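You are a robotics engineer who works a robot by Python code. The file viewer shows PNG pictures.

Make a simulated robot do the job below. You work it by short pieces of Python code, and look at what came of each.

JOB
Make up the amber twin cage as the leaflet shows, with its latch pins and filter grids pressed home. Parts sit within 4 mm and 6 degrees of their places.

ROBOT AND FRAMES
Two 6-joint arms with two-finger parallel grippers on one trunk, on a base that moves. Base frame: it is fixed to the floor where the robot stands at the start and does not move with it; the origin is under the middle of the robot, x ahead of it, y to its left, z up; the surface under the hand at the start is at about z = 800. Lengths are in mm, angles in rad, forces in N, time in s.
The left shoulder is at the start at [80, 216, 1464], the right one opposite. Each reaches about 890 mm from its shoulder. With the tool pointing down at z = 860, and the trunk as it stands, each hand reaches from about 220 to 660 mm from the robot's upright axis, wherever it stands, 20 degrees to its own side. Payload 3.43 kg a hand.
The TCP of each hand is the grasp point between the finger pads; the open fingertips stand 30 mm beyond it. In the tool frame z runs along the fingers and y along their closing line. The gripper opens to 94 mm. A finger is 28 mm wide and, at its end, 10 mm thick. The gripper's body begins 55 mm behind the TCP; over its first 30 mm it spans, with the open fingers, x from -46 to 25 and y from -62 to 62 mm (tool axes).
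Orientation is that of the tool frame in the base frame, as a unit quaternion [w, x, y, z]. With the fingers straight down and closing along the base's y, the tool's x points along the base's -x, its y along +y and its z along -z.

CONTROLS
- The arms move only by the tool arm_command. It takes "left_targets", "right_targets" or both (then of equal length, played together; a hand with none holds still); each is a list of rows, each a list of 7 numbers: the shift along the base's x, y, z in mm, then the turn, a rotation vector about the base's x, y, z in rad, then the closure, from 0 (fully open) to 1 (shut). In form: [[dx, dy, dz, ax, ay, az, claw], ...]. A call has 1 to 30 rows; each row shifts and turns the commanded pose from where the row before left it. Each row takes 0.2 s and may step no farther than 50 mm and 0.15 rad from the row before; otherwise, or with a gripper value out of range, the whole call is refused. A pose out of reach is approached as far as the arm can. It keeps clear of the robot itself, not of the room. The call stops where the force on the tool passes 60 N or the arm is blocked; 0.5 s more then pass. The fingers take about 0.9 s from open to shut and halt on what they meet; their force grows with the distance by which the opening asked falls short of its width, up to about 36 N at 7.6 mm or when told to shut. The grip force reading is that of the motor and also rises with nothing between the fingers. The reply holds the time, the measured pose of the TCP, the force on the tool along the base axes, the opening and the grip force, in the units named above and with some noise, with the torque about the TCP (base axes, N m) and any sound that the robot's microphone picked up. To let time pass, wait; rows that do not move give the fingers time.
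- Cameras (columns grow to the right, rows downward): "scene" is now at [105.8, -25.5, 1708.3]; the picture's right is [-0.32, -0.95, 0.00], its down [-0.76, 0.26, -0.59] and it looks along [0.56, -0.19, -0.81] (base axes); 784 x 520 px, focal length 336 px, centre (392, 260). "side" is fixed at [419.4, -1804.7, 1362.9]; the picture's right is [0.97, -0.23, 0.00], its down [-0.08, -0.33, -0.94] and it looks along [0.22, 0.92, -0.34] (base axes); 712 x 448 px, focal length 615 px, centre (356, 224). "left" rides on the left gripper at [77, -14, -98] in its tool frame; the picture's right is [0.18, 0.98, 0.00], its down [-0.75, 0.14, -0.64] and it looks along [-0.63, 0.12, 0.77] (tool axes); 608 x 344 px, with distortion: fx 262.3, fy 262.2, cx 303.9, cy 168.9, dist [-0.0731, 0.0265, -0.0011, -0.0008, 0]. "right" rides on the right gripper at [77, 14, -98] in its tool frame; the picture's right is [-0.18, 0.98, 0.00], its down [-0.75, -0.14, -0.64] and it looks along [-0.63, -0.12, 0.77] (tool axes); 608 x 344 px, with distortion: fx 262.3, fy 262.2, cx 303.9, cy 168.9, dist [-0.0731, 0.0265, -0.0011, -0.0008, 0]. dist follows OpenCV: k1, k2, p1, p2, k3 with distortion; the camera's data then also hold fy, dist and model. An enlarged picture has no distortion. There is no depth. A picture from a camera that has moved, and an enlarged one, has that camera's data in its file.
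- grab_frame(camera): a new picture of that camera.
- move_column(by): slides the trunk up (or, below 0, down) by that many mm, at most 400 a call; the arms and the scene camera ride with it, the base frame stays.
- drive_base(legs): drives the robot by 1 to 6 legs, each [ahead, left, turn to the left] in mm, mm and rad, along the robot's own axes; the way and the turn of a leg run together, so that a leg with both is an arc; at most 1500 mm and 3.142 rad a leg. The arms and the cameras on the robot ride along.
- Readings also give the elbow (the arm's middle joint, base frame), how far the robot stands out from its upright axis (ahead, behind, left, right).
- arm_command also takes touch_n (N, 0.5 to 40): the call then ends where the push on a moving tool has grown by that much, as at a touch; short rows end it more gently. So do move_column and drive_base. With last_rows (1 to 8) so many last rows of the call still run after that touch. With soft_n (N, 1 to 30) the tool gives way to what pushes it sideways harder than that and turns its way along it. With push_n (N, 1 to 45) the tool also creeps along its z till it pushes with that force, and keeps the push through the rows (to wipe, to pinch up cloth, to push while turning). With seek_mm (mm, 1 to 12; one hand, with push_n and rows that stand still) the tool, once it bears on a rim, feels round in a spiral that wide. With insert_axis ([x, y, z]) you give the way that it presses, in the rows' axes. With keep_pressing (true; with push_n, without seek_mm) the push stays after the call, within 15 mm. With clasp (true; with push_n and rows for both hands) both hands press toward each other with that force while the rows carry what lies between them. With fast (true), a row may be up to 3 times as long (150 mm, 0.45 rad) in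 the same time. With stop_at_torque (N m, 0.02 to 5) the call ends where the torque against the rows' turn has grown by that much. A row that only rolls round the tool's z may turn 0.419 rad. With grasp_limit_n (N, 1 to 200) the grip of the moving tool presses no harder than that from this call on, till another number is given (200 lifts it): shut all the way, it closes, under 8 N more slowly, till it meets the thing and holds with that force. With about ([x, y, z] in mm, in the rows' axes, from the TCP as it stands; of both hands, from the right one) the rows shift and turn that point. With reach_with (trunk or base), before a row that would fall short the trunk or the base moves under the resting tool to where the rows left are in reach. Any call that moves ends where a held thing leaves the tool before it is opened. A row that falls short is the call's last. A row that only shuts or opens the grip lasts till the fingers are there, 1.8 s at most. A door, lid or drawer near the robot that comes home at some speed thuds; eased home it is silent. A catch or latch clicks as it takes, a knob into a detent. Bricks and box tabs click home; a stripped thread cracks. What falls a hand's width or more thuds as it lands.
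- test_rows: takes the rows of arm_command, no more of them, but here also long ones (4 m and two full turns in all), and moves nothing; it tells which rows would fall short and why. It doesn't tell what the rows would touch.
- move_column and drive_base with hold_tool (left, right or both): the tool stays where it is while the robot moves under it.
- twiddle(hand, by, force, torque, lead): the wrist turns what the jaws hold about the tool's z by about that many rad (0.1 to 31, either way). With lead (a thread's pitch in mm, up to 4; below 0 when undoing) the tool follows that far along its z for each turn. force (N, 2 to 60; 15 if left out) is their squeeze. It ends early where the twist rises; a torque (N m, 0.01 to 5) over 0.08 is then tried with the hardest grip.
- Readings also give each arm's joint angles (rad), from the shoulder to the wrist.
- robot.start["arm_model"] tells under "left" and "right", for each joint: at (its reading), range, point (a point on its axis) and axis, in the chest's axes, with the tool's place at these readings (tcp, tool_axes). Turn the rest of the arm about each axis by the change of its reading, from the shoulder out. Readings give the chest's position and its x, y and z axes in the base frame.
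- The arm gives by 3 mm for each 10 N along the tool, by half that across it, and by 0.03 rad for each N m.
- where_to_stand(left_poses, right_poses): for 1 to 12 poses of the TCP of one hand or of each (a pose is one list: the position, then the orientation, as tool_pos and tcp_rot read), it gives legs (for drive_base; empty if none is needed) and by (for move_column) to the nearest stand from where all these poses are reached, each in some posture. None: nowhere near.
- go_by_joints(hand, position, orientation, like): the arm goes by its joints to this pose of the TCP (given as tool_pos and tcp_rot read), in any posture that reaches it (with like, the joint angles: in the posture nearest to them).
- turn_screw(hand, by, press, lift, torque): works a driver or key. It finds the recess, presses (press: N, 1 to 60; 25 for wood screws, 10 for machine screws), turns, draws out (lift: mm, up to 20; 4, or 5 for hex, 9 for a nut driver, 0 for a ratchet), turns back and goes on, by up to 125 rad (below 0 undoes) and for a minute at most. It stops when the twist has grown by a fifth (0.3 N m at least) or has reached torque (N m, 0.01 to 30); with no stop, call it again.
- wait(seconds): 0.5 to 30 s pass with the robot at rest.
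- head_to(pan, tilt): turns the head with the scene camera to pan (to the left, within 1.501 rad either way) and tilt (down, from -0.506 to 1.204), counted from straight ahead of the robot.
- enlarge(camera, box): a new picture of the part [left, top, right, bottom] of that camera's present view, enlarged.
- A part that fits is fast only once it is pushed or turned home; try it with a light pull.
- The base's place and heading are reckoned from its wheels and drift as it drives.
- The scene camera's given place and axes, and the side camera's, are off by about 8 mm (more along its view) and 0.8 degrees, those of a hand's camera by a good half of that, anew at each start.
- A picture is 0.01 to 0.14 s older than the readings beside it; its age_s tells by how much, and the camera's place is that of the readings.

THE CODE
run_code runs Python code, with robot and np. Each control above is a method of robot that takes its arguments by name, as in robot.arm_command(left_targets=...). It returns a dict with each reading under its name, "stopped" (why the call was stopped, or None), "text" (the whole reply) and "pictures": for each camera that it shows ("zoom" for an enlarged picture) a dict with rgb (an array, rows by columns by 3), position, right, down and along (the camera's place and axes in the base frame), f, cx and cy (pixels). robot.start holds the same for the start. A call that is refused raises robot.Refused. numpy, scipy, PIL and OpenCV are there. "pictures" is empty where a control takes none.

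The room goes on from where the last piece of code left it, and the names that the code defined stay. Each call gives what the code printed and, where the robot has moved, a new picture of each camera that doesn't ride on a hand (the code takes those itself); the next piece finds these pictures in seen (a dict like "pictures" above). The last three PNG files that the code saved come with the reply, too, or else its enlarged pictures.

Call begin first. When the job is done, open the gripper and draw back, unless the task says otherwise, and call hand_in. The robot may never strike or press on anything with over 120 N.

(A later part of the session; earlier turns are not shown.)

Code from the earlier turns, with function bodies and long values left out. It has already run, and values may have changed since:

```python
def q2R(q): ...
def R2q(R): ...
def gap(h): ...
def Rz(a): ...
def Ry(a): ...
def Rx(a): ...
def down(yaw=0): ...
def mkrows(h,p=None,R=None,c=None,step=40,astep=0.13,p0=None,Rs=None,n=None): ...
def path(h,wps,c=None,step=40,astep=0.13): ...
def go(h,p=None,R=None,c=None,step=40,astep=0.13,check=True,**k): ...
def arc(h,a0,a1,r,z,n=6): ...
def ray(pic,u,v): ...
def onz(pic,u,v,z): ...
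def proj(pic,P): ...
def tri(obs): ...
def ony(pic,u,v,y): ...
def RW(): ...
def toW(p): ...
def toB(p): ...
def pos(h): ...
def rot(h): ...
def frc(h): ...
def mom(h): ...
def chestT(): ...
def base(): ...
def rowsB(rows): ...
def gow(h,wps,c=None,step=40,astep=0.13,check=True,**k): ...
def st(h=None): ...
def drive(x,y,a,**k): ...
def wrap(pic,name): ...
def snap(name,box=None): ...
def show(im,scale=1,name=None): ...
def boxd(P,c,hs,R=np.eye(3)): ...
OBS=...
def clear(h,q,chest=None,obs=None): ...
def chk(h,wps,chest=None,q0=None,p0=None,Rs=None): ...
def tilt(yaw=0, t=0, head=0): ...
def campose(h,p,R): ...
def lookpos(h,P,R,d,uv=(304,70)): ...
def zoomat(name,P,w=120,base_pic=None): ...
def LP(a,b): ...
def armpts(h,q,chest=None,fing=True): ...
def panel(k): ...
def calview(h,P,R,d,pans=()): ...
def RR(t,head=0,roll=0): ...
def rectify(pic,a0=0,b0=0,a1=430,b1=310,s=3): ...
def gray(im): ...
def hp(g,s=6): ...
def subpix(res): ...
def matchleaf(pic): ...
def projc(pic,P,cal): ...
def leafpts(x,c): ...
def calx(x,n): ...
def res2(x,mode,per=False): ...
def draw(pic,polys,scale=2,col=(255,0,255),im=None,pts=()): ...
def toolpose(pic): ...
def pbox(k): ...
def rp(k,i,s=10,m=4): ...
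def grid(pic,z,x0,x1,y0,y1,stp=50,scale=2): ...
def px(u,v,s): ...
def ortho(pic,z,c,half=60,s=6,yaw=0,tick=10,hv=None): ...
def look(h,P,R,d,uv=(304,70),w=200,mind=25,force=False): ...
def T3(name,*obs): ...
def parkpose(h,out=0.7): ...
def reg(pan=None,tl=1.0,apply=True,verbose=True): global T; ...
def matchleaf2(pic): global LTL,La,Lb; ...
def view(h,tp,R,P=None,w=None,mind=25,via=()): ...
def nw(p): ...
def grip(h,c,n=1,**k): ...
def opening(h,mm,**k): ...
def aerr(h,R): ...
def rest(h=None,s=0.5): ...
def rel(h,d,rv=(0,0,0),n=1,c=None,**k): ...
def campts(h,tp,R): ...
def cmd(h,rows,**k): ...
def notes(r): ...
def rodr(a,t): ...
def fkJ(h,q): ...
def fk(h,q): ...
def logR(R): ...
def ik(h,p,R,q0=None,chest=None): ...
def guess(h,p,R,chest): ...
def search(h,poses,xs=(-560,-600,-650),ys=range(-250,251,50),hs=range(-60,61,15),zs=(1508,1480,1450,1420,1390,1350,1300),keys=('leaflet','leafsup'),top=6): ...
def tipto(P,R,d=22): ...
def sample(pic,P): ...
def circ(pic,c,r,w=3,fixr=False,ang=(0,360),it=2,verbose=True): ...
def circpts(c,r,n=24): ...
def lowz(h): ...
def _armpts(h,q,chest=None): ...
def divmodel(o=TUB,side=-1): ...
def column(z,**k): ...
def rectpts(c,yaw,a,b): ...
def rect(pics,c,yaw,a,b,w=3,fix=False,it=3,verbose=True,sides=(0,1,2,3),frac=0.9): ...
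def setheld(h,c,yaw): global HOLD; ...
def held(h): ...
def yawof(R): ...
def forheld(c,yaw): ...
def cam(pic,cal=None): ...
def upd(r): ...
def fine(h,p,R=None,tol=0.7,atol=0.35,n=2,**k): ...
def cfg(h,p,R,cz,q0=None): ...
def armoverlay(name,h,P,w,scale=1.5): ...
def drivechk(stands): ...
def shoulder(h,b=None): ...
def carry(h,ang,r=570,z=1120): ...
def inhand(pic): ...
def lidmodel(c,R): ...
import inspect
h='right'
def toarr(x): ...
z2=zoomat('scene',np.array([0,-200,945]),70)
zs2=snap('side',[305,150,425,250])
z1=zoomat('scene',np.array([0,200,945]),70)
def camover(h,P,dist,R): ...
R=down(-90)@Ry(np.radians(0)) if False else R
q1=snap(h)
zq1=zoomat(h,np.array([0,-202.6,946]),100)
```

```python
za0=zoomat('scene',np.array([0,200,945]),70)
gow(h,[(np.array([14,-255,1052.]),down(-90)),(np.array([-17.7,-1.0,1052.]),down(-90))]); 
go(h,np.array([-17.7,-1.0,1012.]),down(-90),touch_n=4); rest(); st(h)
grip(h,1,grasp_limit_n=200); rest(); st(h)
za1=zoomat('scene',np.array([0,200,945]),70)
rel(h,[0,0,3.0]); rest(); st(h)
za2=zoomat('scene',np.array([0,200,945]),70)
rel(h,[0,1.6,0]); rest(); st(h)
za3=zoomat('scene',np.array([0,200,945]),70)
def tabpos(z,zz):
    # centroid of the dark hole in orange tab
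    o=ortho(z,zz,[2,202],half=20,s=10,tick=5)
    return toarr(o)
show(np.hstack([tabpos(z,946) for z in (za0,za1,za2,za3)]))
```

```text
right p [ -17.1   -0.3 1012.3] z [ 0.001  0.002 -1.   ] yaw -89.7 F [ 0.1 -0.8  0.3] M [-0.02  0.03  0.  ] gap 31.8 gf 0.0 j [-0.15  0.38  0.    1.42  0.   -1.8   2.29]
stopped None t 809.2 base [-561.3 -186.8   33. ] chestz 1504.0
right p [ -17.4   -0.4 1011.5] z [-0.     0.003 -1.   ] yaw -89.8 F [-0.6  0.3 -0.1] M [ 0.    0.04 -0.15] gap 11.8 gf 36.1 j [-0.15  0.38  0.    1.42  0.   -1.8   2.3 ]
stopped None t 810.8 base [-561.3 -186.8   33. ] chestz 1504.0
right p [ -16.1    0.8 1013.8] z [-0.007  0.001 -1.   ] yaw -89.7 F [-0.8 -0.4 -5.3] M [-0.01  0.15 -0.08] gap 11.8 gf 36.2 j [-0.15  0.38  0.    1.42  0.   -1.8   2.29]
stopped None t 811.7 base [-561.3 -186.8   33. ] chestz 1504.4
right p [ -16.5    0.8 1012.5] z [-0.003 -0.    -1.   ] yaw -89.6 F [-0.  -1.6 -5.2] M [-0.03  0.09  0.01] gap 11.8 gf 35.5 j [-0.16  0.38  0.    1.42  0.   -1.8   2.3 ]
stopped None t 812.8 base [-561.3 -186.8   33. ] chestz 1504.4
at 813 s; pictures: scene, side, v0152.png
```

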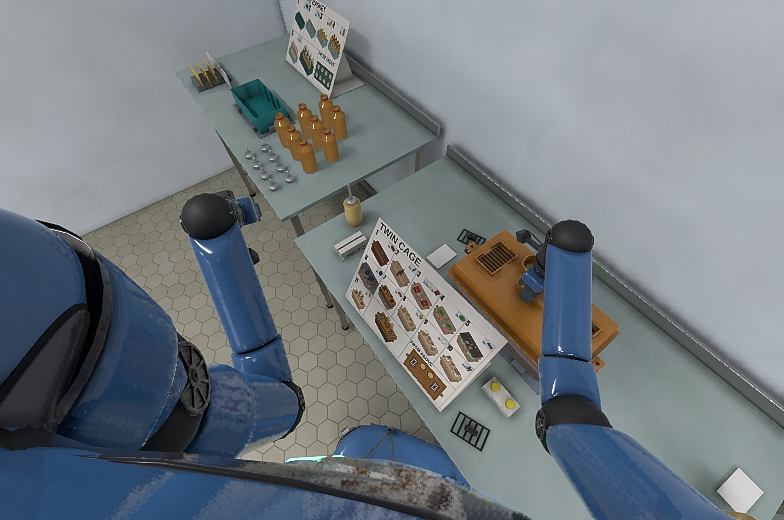

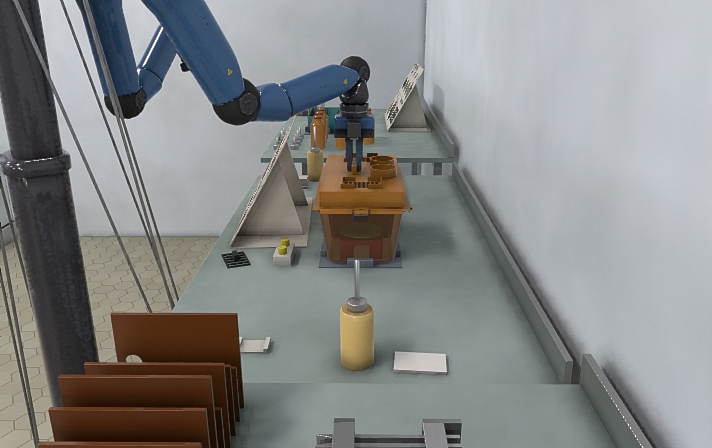

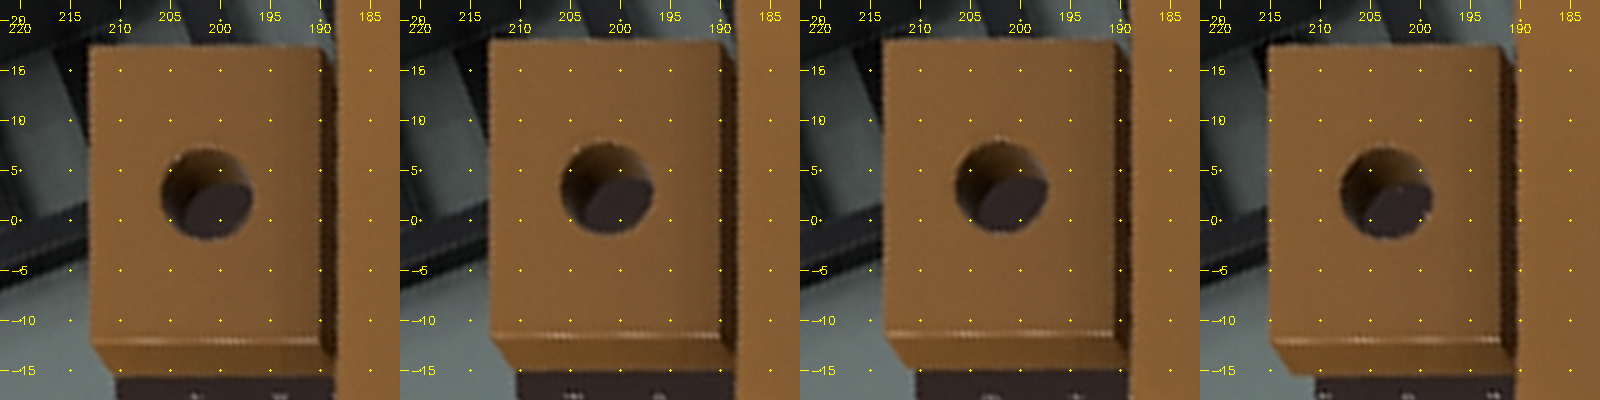

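```python
rel(h,[0,-0.2,-3.0],n=3); rest(); st(h)
za4=zoomat('scene',np.array([0,200,945]),70)
show(ortho(za4,946,[-5,202],half=30,s=14,tick=5)); print(za4['position'])
zs2=snap('side',[330,185,400,235]); show(zs2['rgb'],1.5)
```

```text
right p [ -16.1    2.2 1012.1] z [ 0.003  0.    -1.   ] yaw -89.7 F [ 0.5  0.3 -0.1] M [ 0.01  0.02 -0.16] gap 11.8 gf 36.2 j [-0.16  0.38  0.    1.41  0.   -1.79  2.3 ]
stopped None t 814.1 base [-561.3 -186.8   33. ] chestz 1503.9
[ 260.2 -365.8 1744.7]
at 814 s; pictures: scene, side, v0153.png, v0154.png
```

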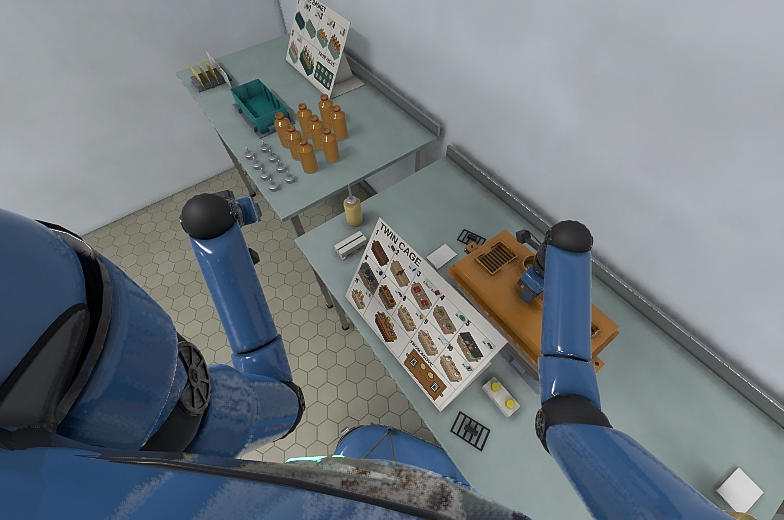

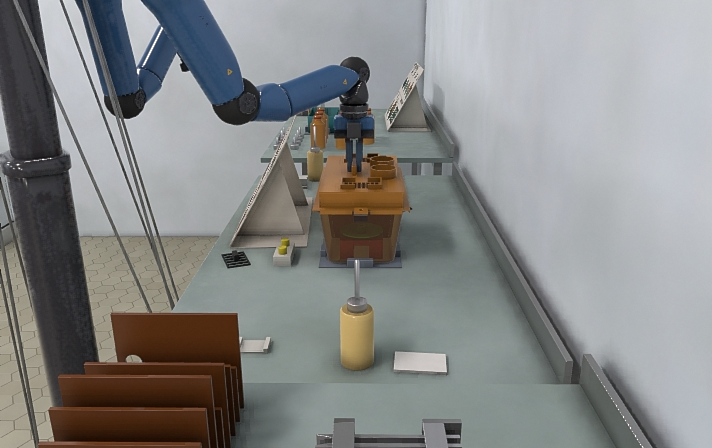

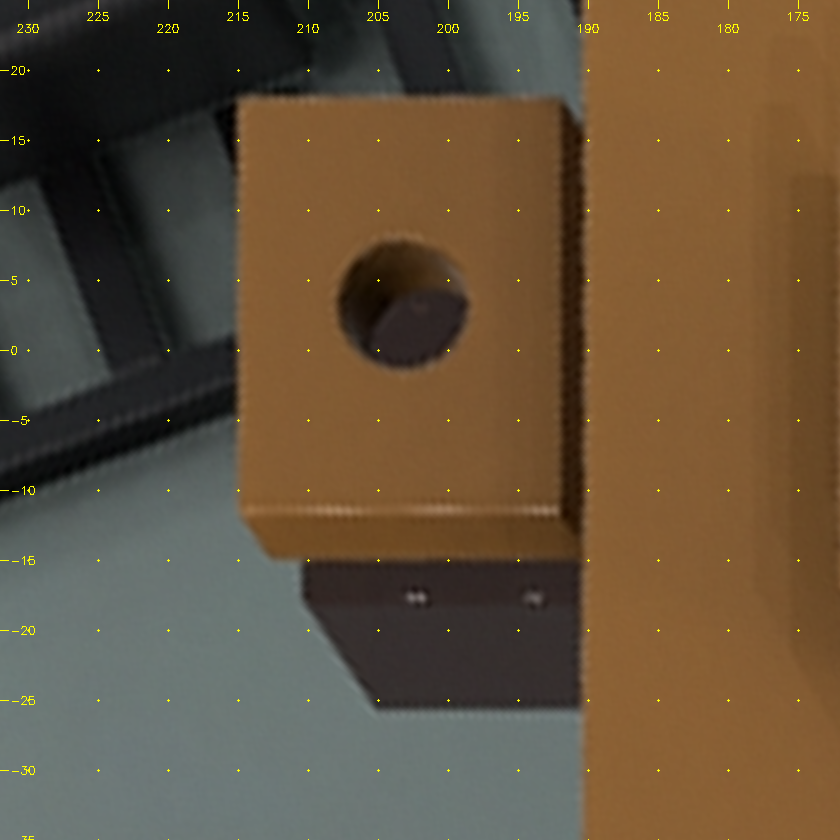

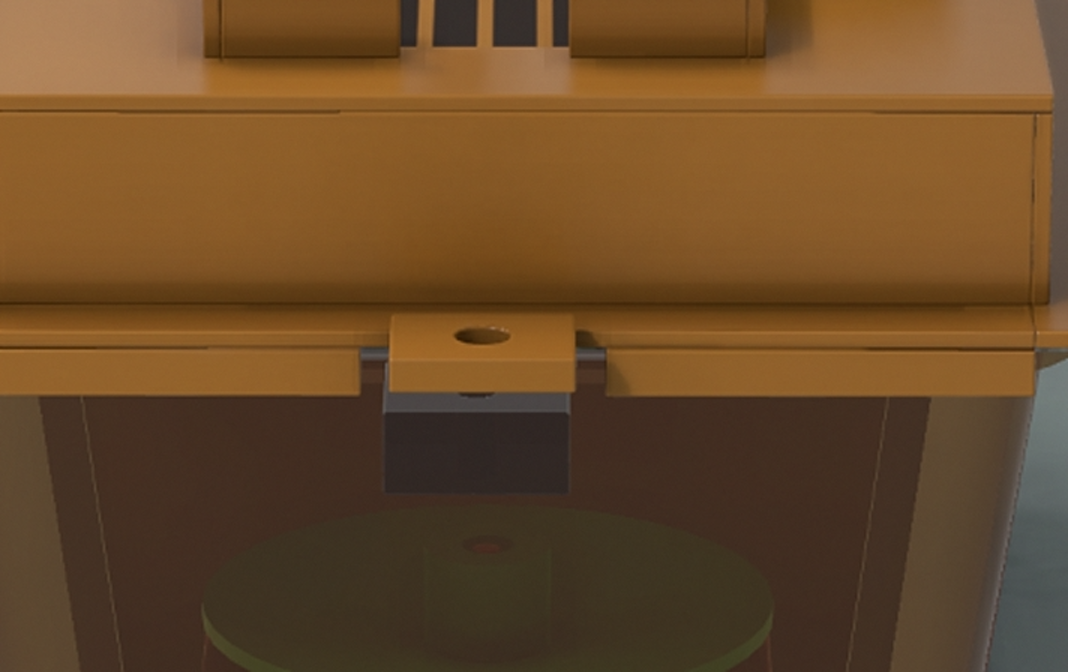

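```python
rel(h,[0,0,2.8]); rel(h,[-0.9,-0.5,0]); rel(h,[0,0,-2.8],n=3); rest(); st(h)
za4=zoomat('scene',np.array([0,200,945]),70)
show(ortho(za4,946,[-5,202],half=30,s=14,tick=5))
zs2=snap('side',[330,185,400,235]); show(zs2['rgb'],1.5)
```

```text
right p [ -17.9    1.2 1012.2] z [-0.002  0.001 -1.   ] yaw -89.6 F [ 0.4 -0.1 -1.5] M [ 0.02 -0.01 -0.03] gap 11.8 gf 36.0 j [-0.16  0.38  0.    1.42  0.   -1.8   2.3 ]
stopped None t 817.2 base [-561.3 -186.8   33. ] chestz 1504.2
at 817 s; pictures: scene, side, v0155.png, v0156.png
```

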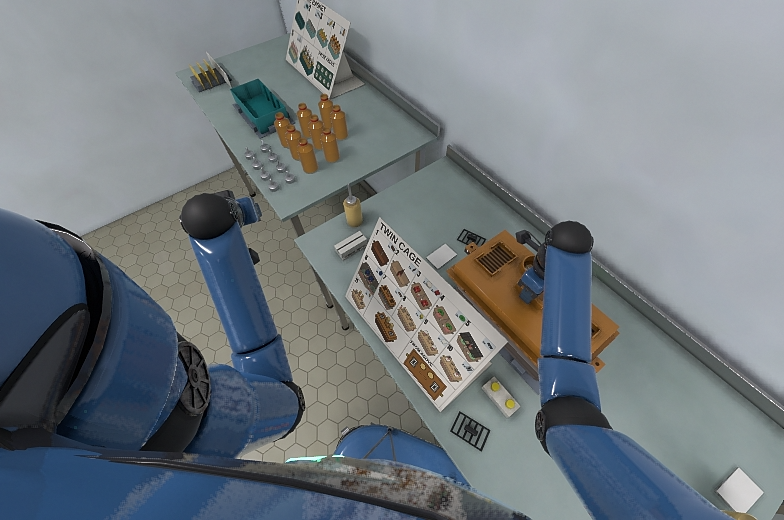

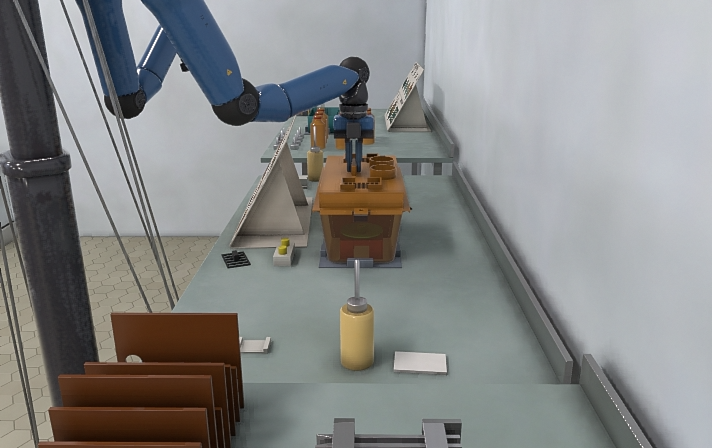

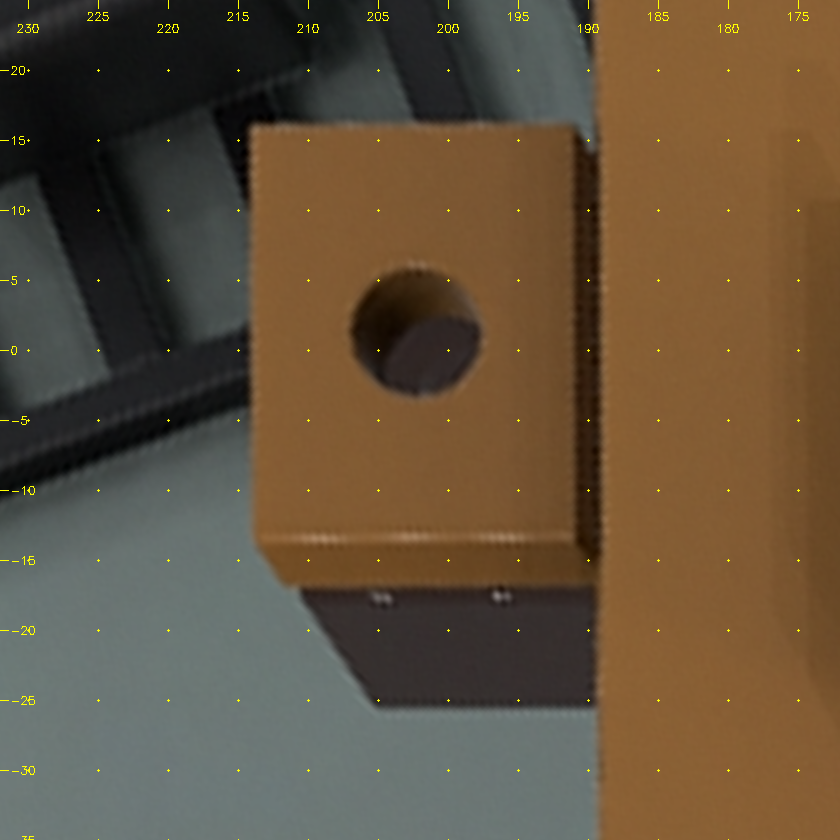

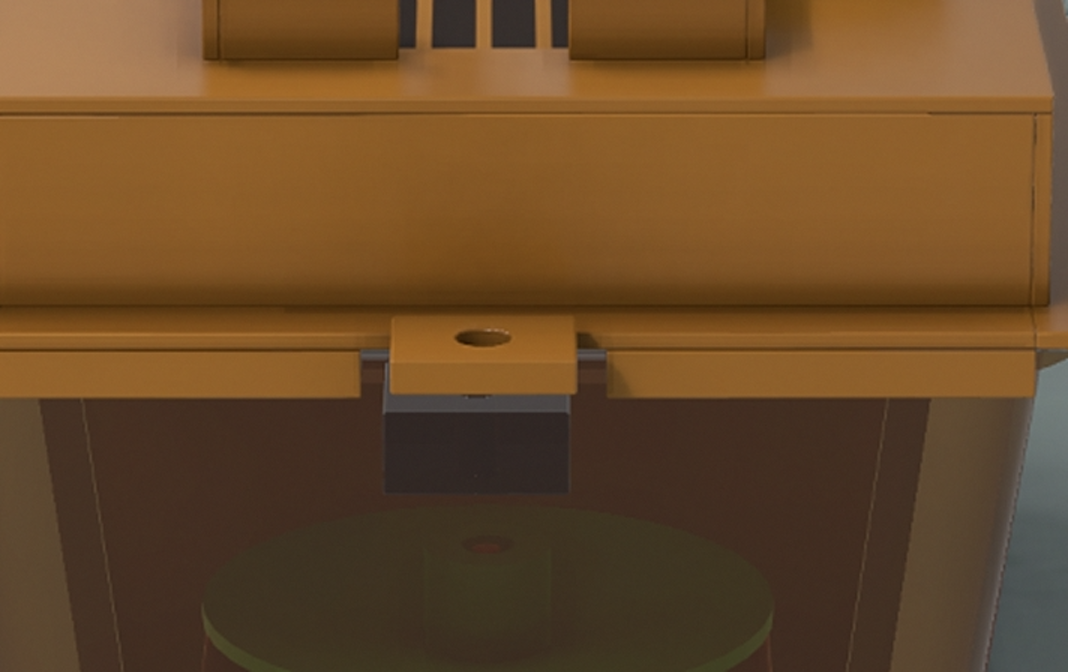

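```python
rel(h,[0,0,2.6]); rel(h,[0,0,0],rv=(0,0,-0.27)); rest(); rel(h,[0,0,-2.8],n=3); rest(); st(h)
za4=zoomat('scene',np.array([0,200,945]),70)
show(ortho(za4,946,[-5,202],half=30,s=14,tick=5))
zs2=snap('side',[330,185,400,235]); show(zs2['rgb'],1.5)
```

```text
right p [ -17.1    1.2 1012.6] z [-0.003  0.002 -1.   ] yaw -90.0 F [ 0.7  0.1 -4.2] M [-0.02 -0.11 -0.01] gap 11.8 gf 35.7 j [-0.16  0.38  0.    1.42  0.   -1.8   2.3 ]
stopped None t 820.3 base [-561.3 -186.8   33. ] chestz 1504.2
at 820 s; pictures: scene, side, v0157.png, v0158.png
```

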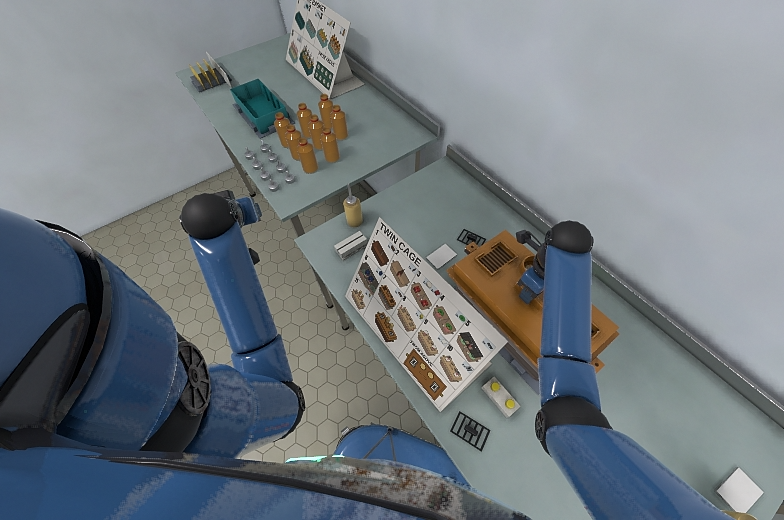

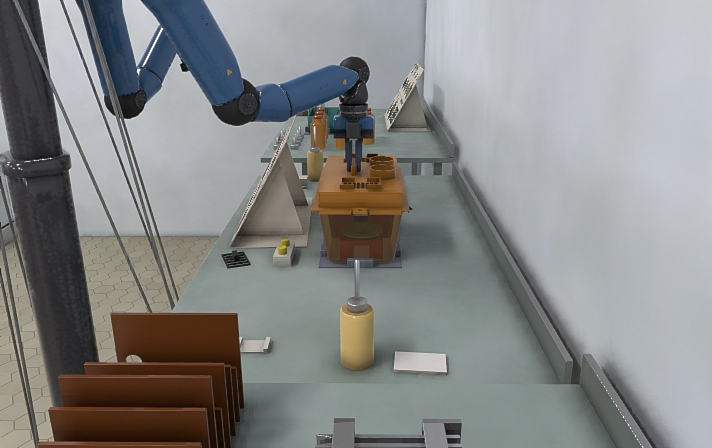

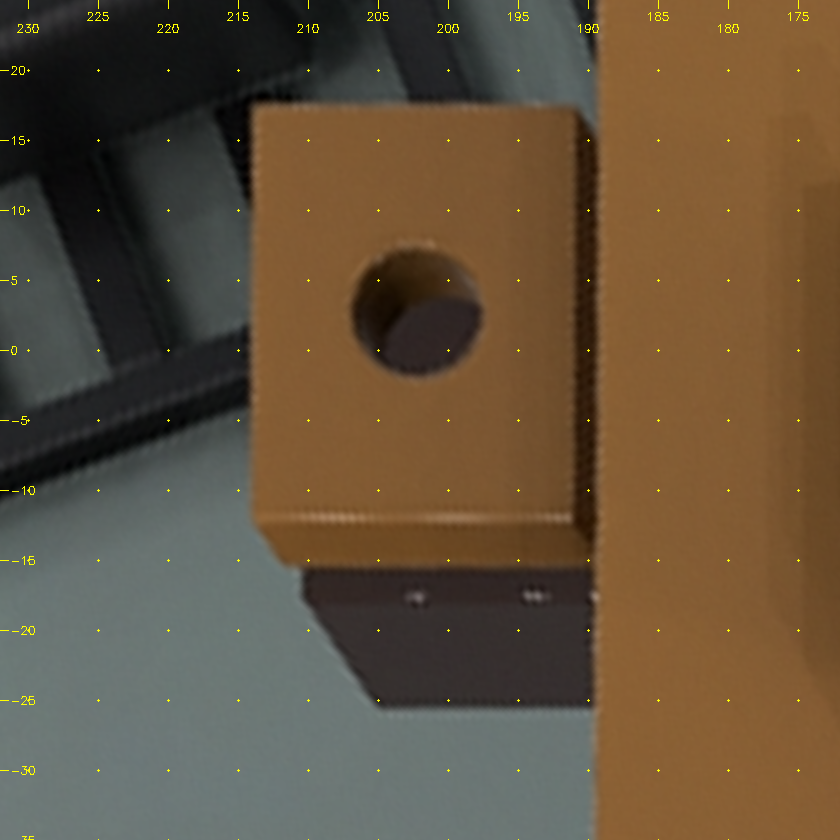

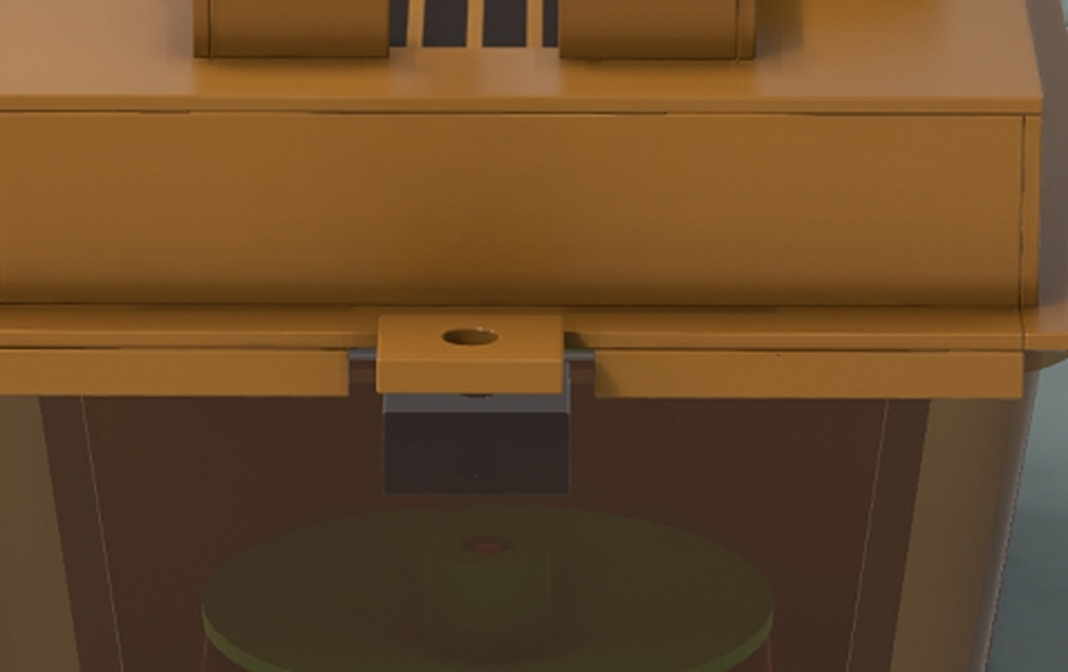

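```python
rel(h,[0.2,0,0],rv=(0,0,0.17)); rest(); rel(h,[0,0,-1.4],n=2); rest(); st(h)
za4=zoomat('scene',np.array([0,200,945]),70)
show(ortho(za4,946,[-5,202],half=30,s=14,tick=5))
zs2=snap('side',[330,185,400,235]); show(zs2['rgb'],1.5)
```

```text
right p [ -17.5    1.  1012.8] z [ 0.001  0.002 -1.   ] yaw -89.7 F [-0.6 -0.5 -2.8] M [-0.03 -0.12 -0.09] gap 11.8 gf 36.1 j [-0.16  0.38  0.    1.42  0.   -1.8   2.3 ]
stopped None t 822.3 base [-561.3 -186.8   33. ] chestz 1505.6
at 822 s; pictures: scene, side, v0159.png, v0160.png
```

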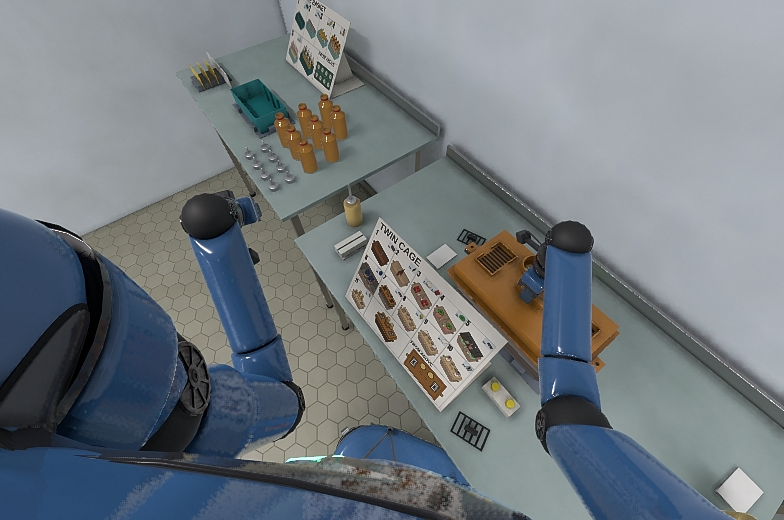

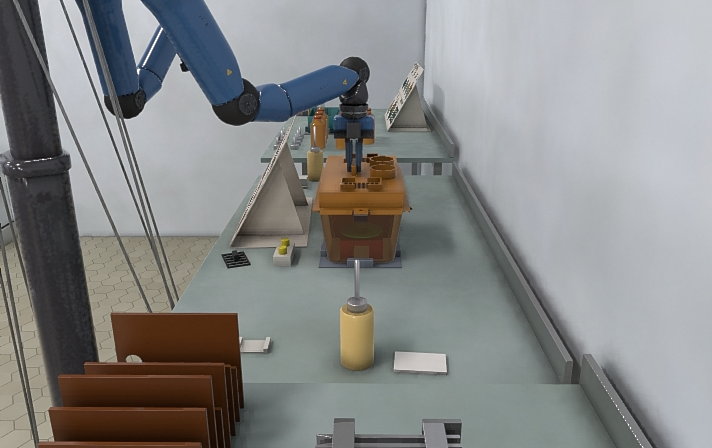

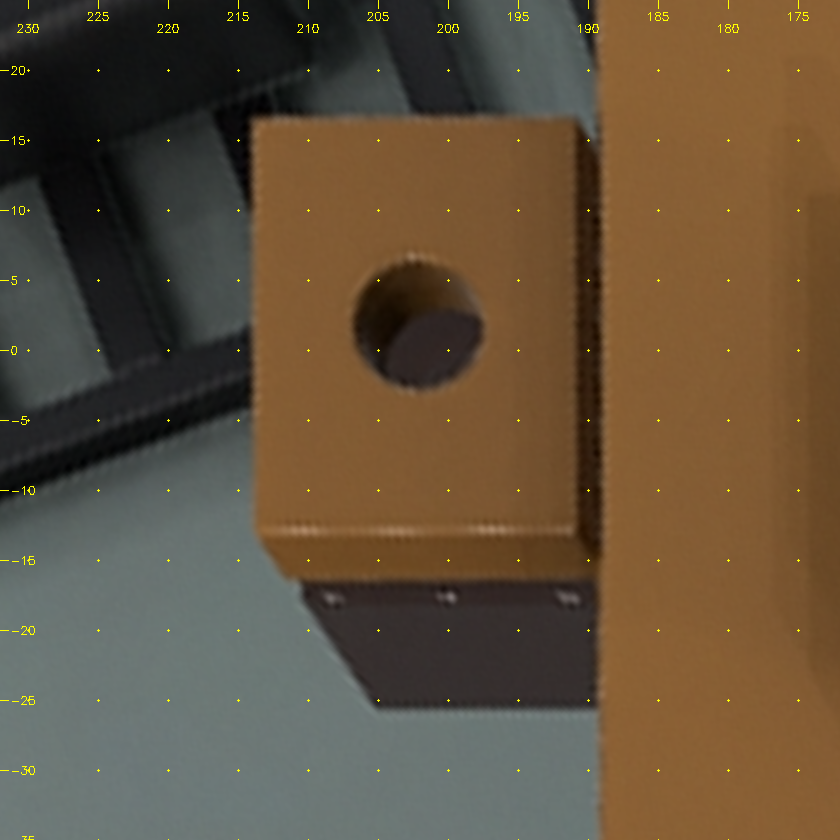

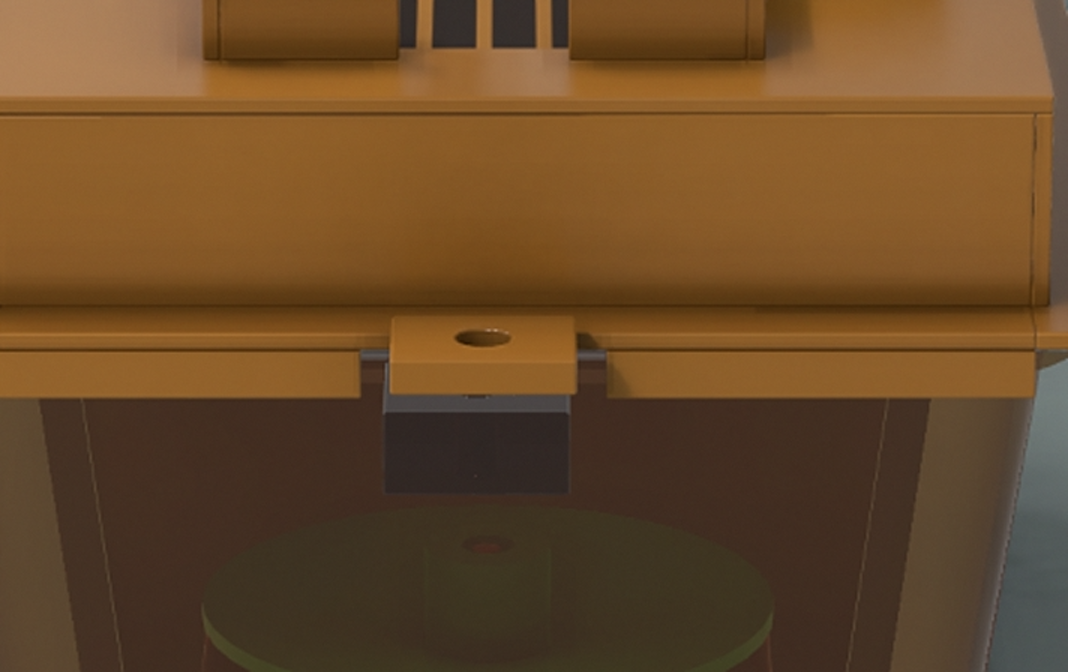

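```python
rel(h,[-0.4,0,-1.2],n=2); rest(); st(h)
opening(h,32); rel(h,[0,0,40],touch_n=4)
gow(h,[(np.array([-14,-265,1050.]),down(-90)),(np.array([-14,-262,1000.]),down(-90))]); rest(); st(h)
zq1=zoomat(h,np.array([0,-202.6,946]),100)
show(ortho(zq1,946.3,[0,-202.6],half=25,s=14,tick=5))
za4=zoomat('scene',np.array([0,200,945]),70)
show(ortho(za4,946,[-5,202],half=30,s=14,tick=5))
zs2=snap('side',[330,185,400,235]); show(zs2['rgb'],1.0)
```

```text
right p [ -16.7    1.  1012.4] z [ 0.001  0.002 -1.   ] yaw -89.7 F [2.6 0.6 3. ] M [-0.03 -0.02 -0.04] gap 11.8 gf 36.1 j [-0.16  0.38  0.    1.42  0.   -1.8   2.3 ]
stopped None t 823.5 base [-561.3 -186.7   33. ] chestz 1505.7
Traceback (most recent call last):
  File "code145", line 3, in <module>
    gow(h,[(np.array([-14,-265,1050.]),down(-90)),(np.array([-14,-262,1000.]),down(-90))]); rest(); st(h)
    ~~~^^^^^^^^^^^^^^^^^^^^^^^^^^^^^^^^^^^^^^^^^^^^^^^^^^^^^^^^^^^^^^^^^^^^^^^^^^^^^^^^^^^
  File "code11", line 35, in gow
    if 'fall short' in t: raise Exception(t)
                          ^^^^^^^^^^^^^^^^^^
Exception: right hand would fall short: row 6 (row 6: joint 5 at its end (1 is at the shoulder); short by 19.0 mm and 0.0 rad; another posture of the arm reaches the last pose; with reach_with the robot looks for a place from which the rows are in reach)
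at 827 s; pictures: scene, side
```

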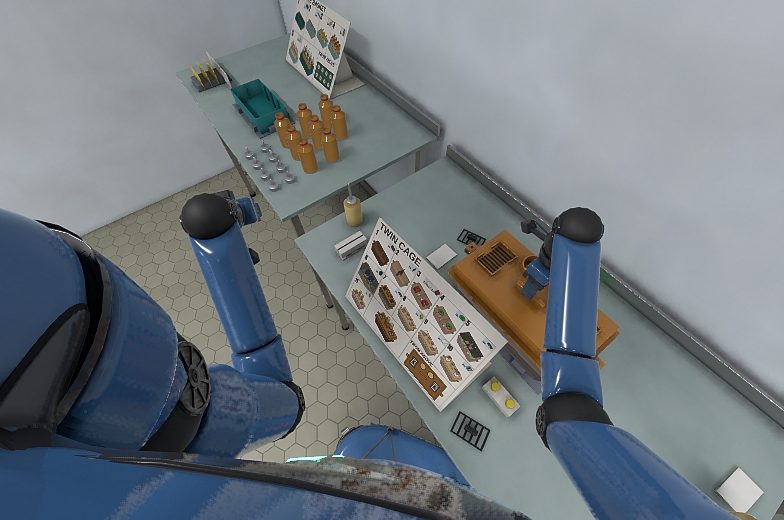

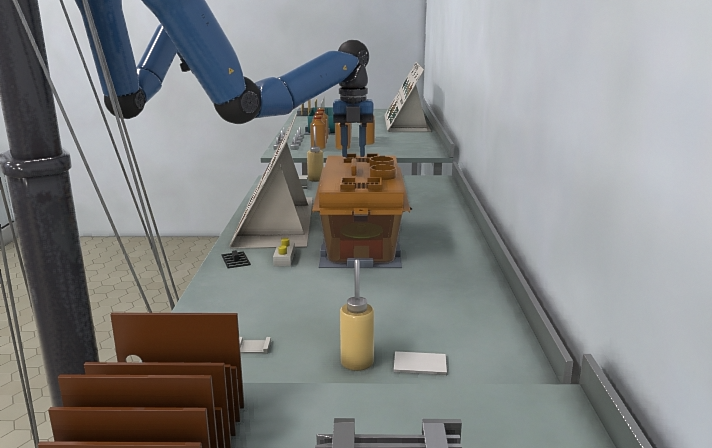

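```python
gow(h,[(np.array([-14,-100,1046.]),down(-90)),(np.array([-14,-235,1030.]),down(-90)),(np.array([-14,-262,1000.]),down(-90))]); rest(); st(h)
zq1=zoomat(h,np.array([0,-202.6,946]),100)
show(ortho(zq1,946.3,[0,-202.6],half=25,s=14,tick=5))
za4=zoomat('scene',np.array([0,200,945]),70)
show(ortho(za4,946,[-5,202],half=30,s=14,tick=5))
zp=zoomat('scene',np.array([-180,-135,830]),90); show(zp['rgb'])
```

```text
right p [ -13.3 -261.  1000.6] z [-0.004 -0.002 -1.   ] yaw -90.2 F [-0.2  0.6 -0.6] M [ 0.01  0.01 -0.02] gap 31.8 gf 0.0 j [ 0.4   0.06  0.    1.82  0.   -1.88  1.74]
stopped None t 829.7 base [-561.3 -186.8   33. ] chestz 1505.6
at 830 s; pictures: scene, side, v0161.png, v0162.png, v0163.png
```

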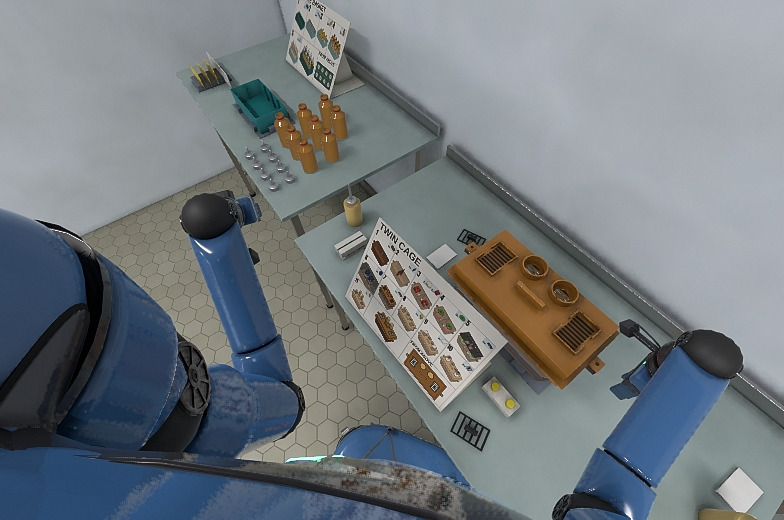

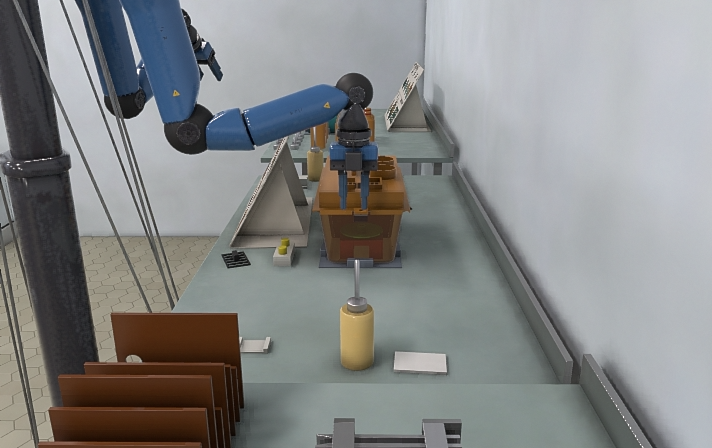

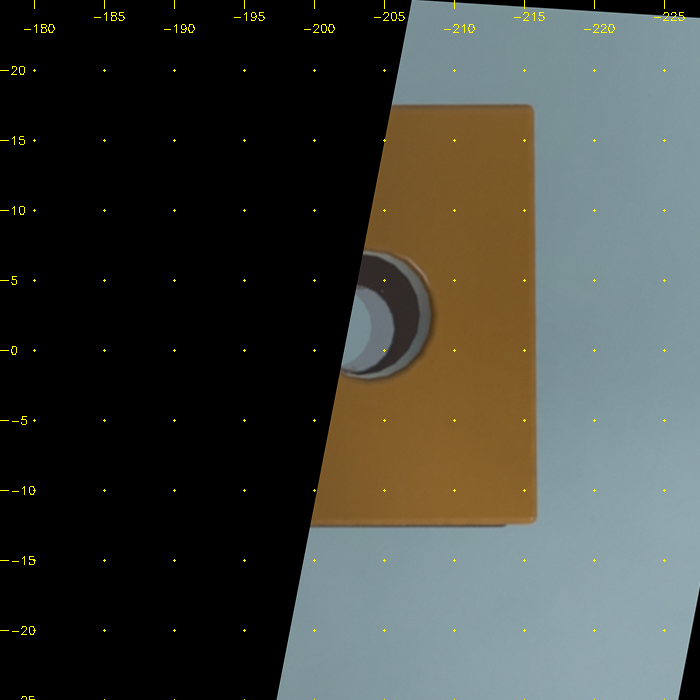

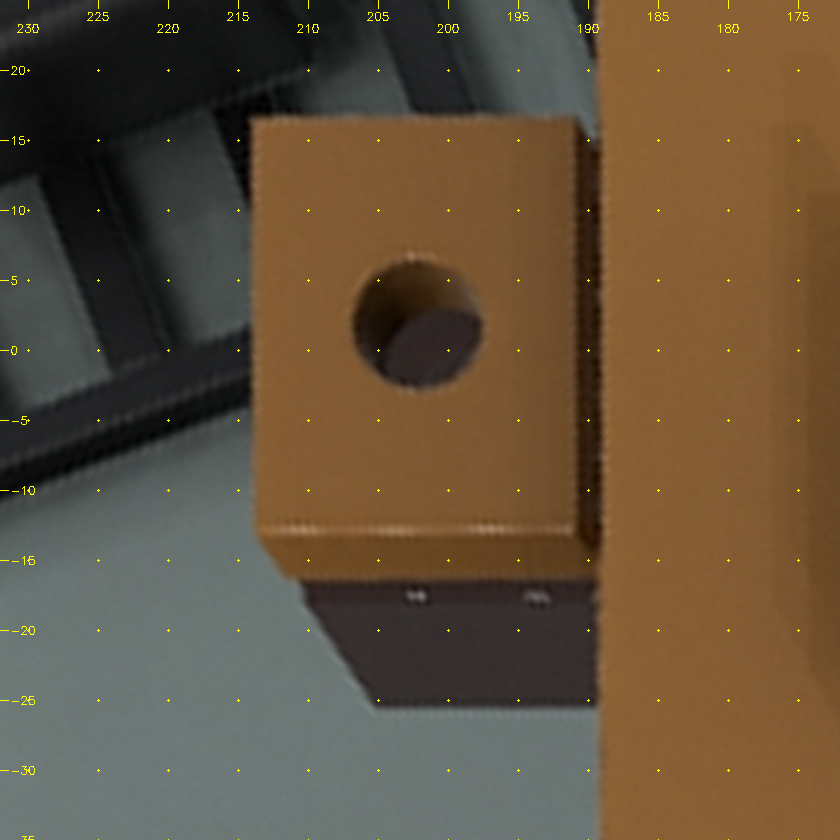

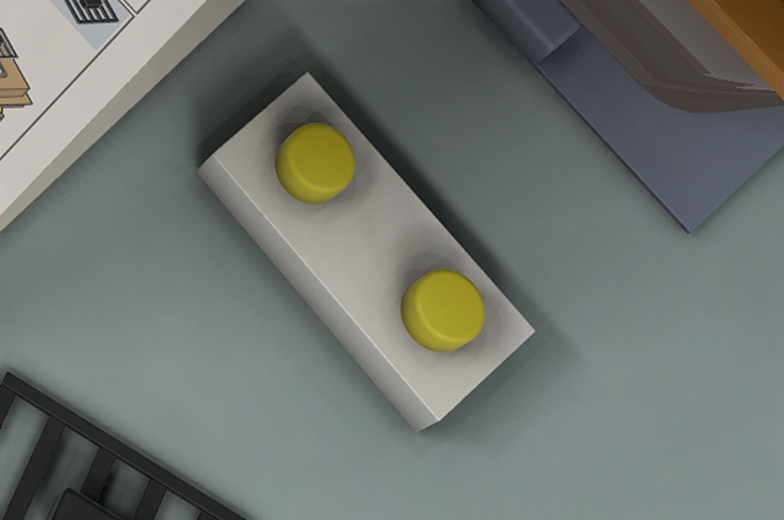

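```python
print(onz(zp,319,158,845),onz(zp,447,306,845))
for k in ('top',): pass
def RT(yaw,t,head): return tilt(yaw,t,head)
for name,p,R in [('B',[-180,-160,865],down(90)),('A0',[-180,-110,865],down(90)),('A15',[-180,-115,865],tilt(90,15,90)),('A20',[-180,-117,865],tilt(90,20,90))]:
    p=np.array(p,float); print(name,np.round(R[:,2],2),np.round(R[:,0],2))
    print(chk(h,[(np.array([-60,-290,980.]),down(0)),(np.array([-180,-220,940.]),R),(p+[0,0,50],R),(p,R)]))
print(search('right',[(np.array([-0.5,203,990]),down(90)),(np.array([-0.5,203,1040]),down(90))]))
```

```text
[-181.83927787 -100.81430987  845.        ] [-181.96060247 -150.34704124  845.        ]
B [ 0.  0. -1.] [-0. -1.  0.]
(0.0, {'leaflet': 49, 'table': 33, 'tub': 16, 'top': 0}, array([-0.11, -0.24,  0.  ,  1.69,  0.  , -1.45, -0.88]))
A0 [ 0.  0. -1.] [-0. -1.  0.]
(0.0, {'leaflet': 0, 'leafsup': 22, 'table': 33, 'tub': 16, 'top': 0}, array([-0.24, -0.15,  0.  ,  1.61,  0.  , -1.46, -0.75]))
A15 [ 0.    0.26 -0.97] [-0.   -0.97 -0.26]
(0.0, {'leaflet': 23, 'leafsup': 45, 'table': 34, 'tub': 16, 'top': 10}, array([-0.09, -0.25,  0.  ,  1.68,  0.22, -1.27, -0.96]))
A20 [ 0.    0.34 -0.94] [-0.   -0.94 -0.34]
(0.0, {'leaflet': 31, 'leafsup': 54, 'table': 34, 'tub': 16, 'top': 10}, array([-0.03, -0.28,  0.  ,  1.68,  0.31, -1.22, -1.05]))
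(88, -560, 100, 0, [1508, 1508])
(70, -560, 150, 0, [1508, 1508])
(98, -600, 150, 0, [1508, 1508])
(80, -600, 200, 0, [1508, 1508])
(69, -600, 250, 0, [1508, 1508])
(98, -650, 250, 0, [1508, 1508])
[(88, -560, 100, 0, [1508, 1508]), (70, -560, 150, 0, [1508, 1508]), (98, -600, 150, 0, [1508, 1508]), (80, -600, 200, 0, [1508, 1508]), (69, -600, 250, 0, [1508, 1508]), (98, -650, 250, 0, [1508, 1508]), (95, -560, 50, 0, [1480, 1508]), (98, -600, 100, 0, [1480, 1508]), (98, -650, 200, 0, [1480, 1508]), (92, -560, 0, 15, [1508, 1508]), (68, -560, 50, 15, [1508, 1508]), (98, -560, 200, -15, [1508, 1508]), (84, -560, 250, -15, [1508, 1508]), (90, -600, 50, 15, [1508, 1508]), (69, -600, 100, 15, [1508, 1508]), (98, -650, 100, 15, [1508, 1508]), (84, -650, 150, 15, [1508, 1508]), (72, -650, 200, 15, [1508, 1508]), (64, -650, 250, 15, [1508, 1508]), (58, -560, 200, 0, [1508, 1508]), (98, -650, 150, 0, [1450, 1480]), (98, -560, -50, 15, [1480, 1508]), (98, -560, 150, -15, [1480, 1508]), (98, -600, 0, 15, [1480, 1508]), (97, -600, 250, -15, [1480, 1508]), (86, -560, 0, 0, [1420, 1480]), (85, -600, 50, 0, [1420, 1480]), (92, -600, 200, -15, [1450, 1508]), (84, -650, 50, 15, [1450, 1508]), (98, -560, -100, 30, [1508, 1508]), (75, -560, -50, 30, [1508, 1508]), (96, -600, -50, 30, [1508, 1508]), (70, -600, 0, 30, [1508, 1508]), (98, -650, 0, 30, [1508, 1508]), (76, -650, 50, 30, [1508, 1508]), (61, -650, 100, 30, [1508, 1508]), (98, -600, -100, 30, [1480, 1508]), (77, -560, 100, -15, [1420, 1480]), (95, -560, 250, -30, [1450, 1508]), (86, -650, -50, 30, [1450, 1508]), (91, -560, -150, 45, [1508, 1508]), (65, -560, -100, 45, [1508, 1508]), (98, -600, -150, 45, [1508, 1508]), (78, -600, -100, 45, [1508, 1508]), (57, -600, 150, 15, [1508, 1508]), (98, -650, -100, 45, [1508, 1508]), (78, -650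, -50, 45, [1508, 1508]), (60, -650, 0, 45, [1508, 1508]), (98, -560, -150, 30, [1450, 1480]), (98, -600, -50, 15, [1420, 1450]), (98, -560, -200, 45, [1480, 1508]), (69, -600, 150, -15, [1390, 1450]), (77, -650, 0, 15, [1390, 1450]), (98, -560, -250, 60, [1508, 1508]), (81, -560, -200, 60, [1508, 1508]), (96, -600, -200, 60, [1508, 1508]), (68, -600, -150, 60, [1508, 1508]), (91, -650, -150, 60, [1508, 1508]), (67, -650, -100, 60, [1508, 1508]), (88, -560, -100, 15, [1390, 1420]), (94, -560, 200, -30, [1420, 1450]), (98, -650, -150, 45, [1450, 1480]), (98, -600, -250, 60, [1480, 1508]), (98, -650, -200, 60, [1480, 1508]), (59, -560, -150, 60, [1508, 1508]), (87, -600, -200, 45, [1420, 1480]), (57, -600, -50, 45, [1508, 1508]), (55, -560, 0, 30, [1508, 1508]), (67, -560, 50, -15, [1350, 1390]), (51, -560, 250, 0, [1508, 1508]), (63, -600, -150, 30, [1350, 1420]), (52, -560, 100, 15, [1508, 1508]), (98, -560, -250, 45, [1390, 1420]), (68, -560, 150, -30, [1350, 1390]), (53, -600, 50, 30, [1508, 1508]), (84, -650, -250, 60, [1390, 1450]), (57, -650, 250, -15, [1350, 1420]), (52, -650, 150, 30, [1508, 1508]), (65, -560, -200, 30, [1300, 1350]), (56, -560, -50, 0, [1300, 1350]), (53, -650, 100, 0, [1350, 1420]), (48, -600, 200, 15, [1508, 1508]), (55, -650, -100, 30, [1350, 1420]), (51, -650, -50, 60, [1508, 1508]), (50, -600, -100, 60, [1508, 1508]), (48, -560, -50, 45, [1508, 1508]), (48, -650, 50, 45, [1508, 1508]), (46, -650, 200, 30, [1508, 1508]), (43, -600, 250, 15, [1508, 1508]), (52, -650, 200, -15, [1300, 1350]), (42, -560, 150, 15, [1508, 1508]), (43, -650, 250, 30, [1508, 1508]), (42, -600, 100, 30, [1508, 1508]), (43, -600, 0, 45, [1508, 1508]), (41, -560, 50, 30, [1508, 1508]), (43, -560, -100, 60, [1508, 1508]), (46, -600, 0, 0, [1300, 1350]), (50, -650, -200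, 45, [1300, 1350]), (40, -650, 100, 45, [1508, 1508]), (41, -650, 0, 60, [1508, 1508]), (35, -560, 200, 15, [1508, 1508]), (44, -600, 100, -15, [1300, 1350]), (38, -600, -50, 60, [1508, 1508]), (35, -600, 150, 30, [1508, 1508]), (36, -650, 150, 45, [1508, 1508]), (35, -560, 0, 45, [1508, 1508]), (32, -560, 250, 15, [1508, 1508]), (34, -600, 50, 45, [1508, 1508]), (32, -560, 100, 30, [1508, 1508]), (35, -650, 50, 60, [1508, 1508]), (40, -600, 250, -30, [1300, 1390]), (33, -650, 200, 45, [1508, 1508]), (31, -600, 200, 30, [1508, 1508]), (32, -650, 250, 45, [1508, 1508]), (29, -600, 250, 30, [1508, 1508]), (31, -560, -50, 60, [1508, 1508]), (31, -650, 100, 60, [1508, 1508]), (28, -600, 100, 45, [1508, 1508]), (26, -560, 150, 30, [1508, 1508]), (29, -600, 0, 60, [1508, 1508]), (29, -650, 150, 60, [1508, 1508]), (28, -650, 200, 60, [1508, 1508]), (28, -650, 250, 60, [1508, 1508]), (26, -560, 50, 45, [1508, 1508]), (23, -560, 200, 30, [1508, 1508]), (24, -600, 150, 45, [1508, 1508]), (23, -600, 200, 45, [1508, 1508]), (24, -600, 50, 60, [1508, 1508]), (23, -560, 0, 60, [1508, 1508]), (21, -560, 100, 45, [1508, 1508]), (21, -600, 100, 60, [1508, 1508])]
at 830 s; pictures: none, as the robot has not moved
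```

```python
gow(h,[(np.array([-40,-300,990.]),down(-45)),(np.array([-100,-300,960.]),down(20)),(np.array([-180,-235,930.]),down(90))]); 
gow(h,[(np.array([-182,-185,905.]),tilt(90,20,90))]); rest(); st(h)
a1=snap(h); show(a1['rgb'],2)
za1=zoomat(h,np.array([-182,-128,840]),220); show(za1['rgb'],2)
```

```text
right p [-182.4 -185.   905.1] z [-0.001  0.341 -0.94 ] yaw 89.7 F [-0.5 -1.2 -0.4] M [-0.03 -0.02 -0.01] gap 31.8 gf 0.0 j [ 0.24 -0.39  0.    1.9   0.33 -1.39 -1.27]
stopped None t 836.9 base [-561.3 -186.8   33. ] chestz 1505.6
at 837 s; pictures: scene, side, v0164.png, v0165.png
```

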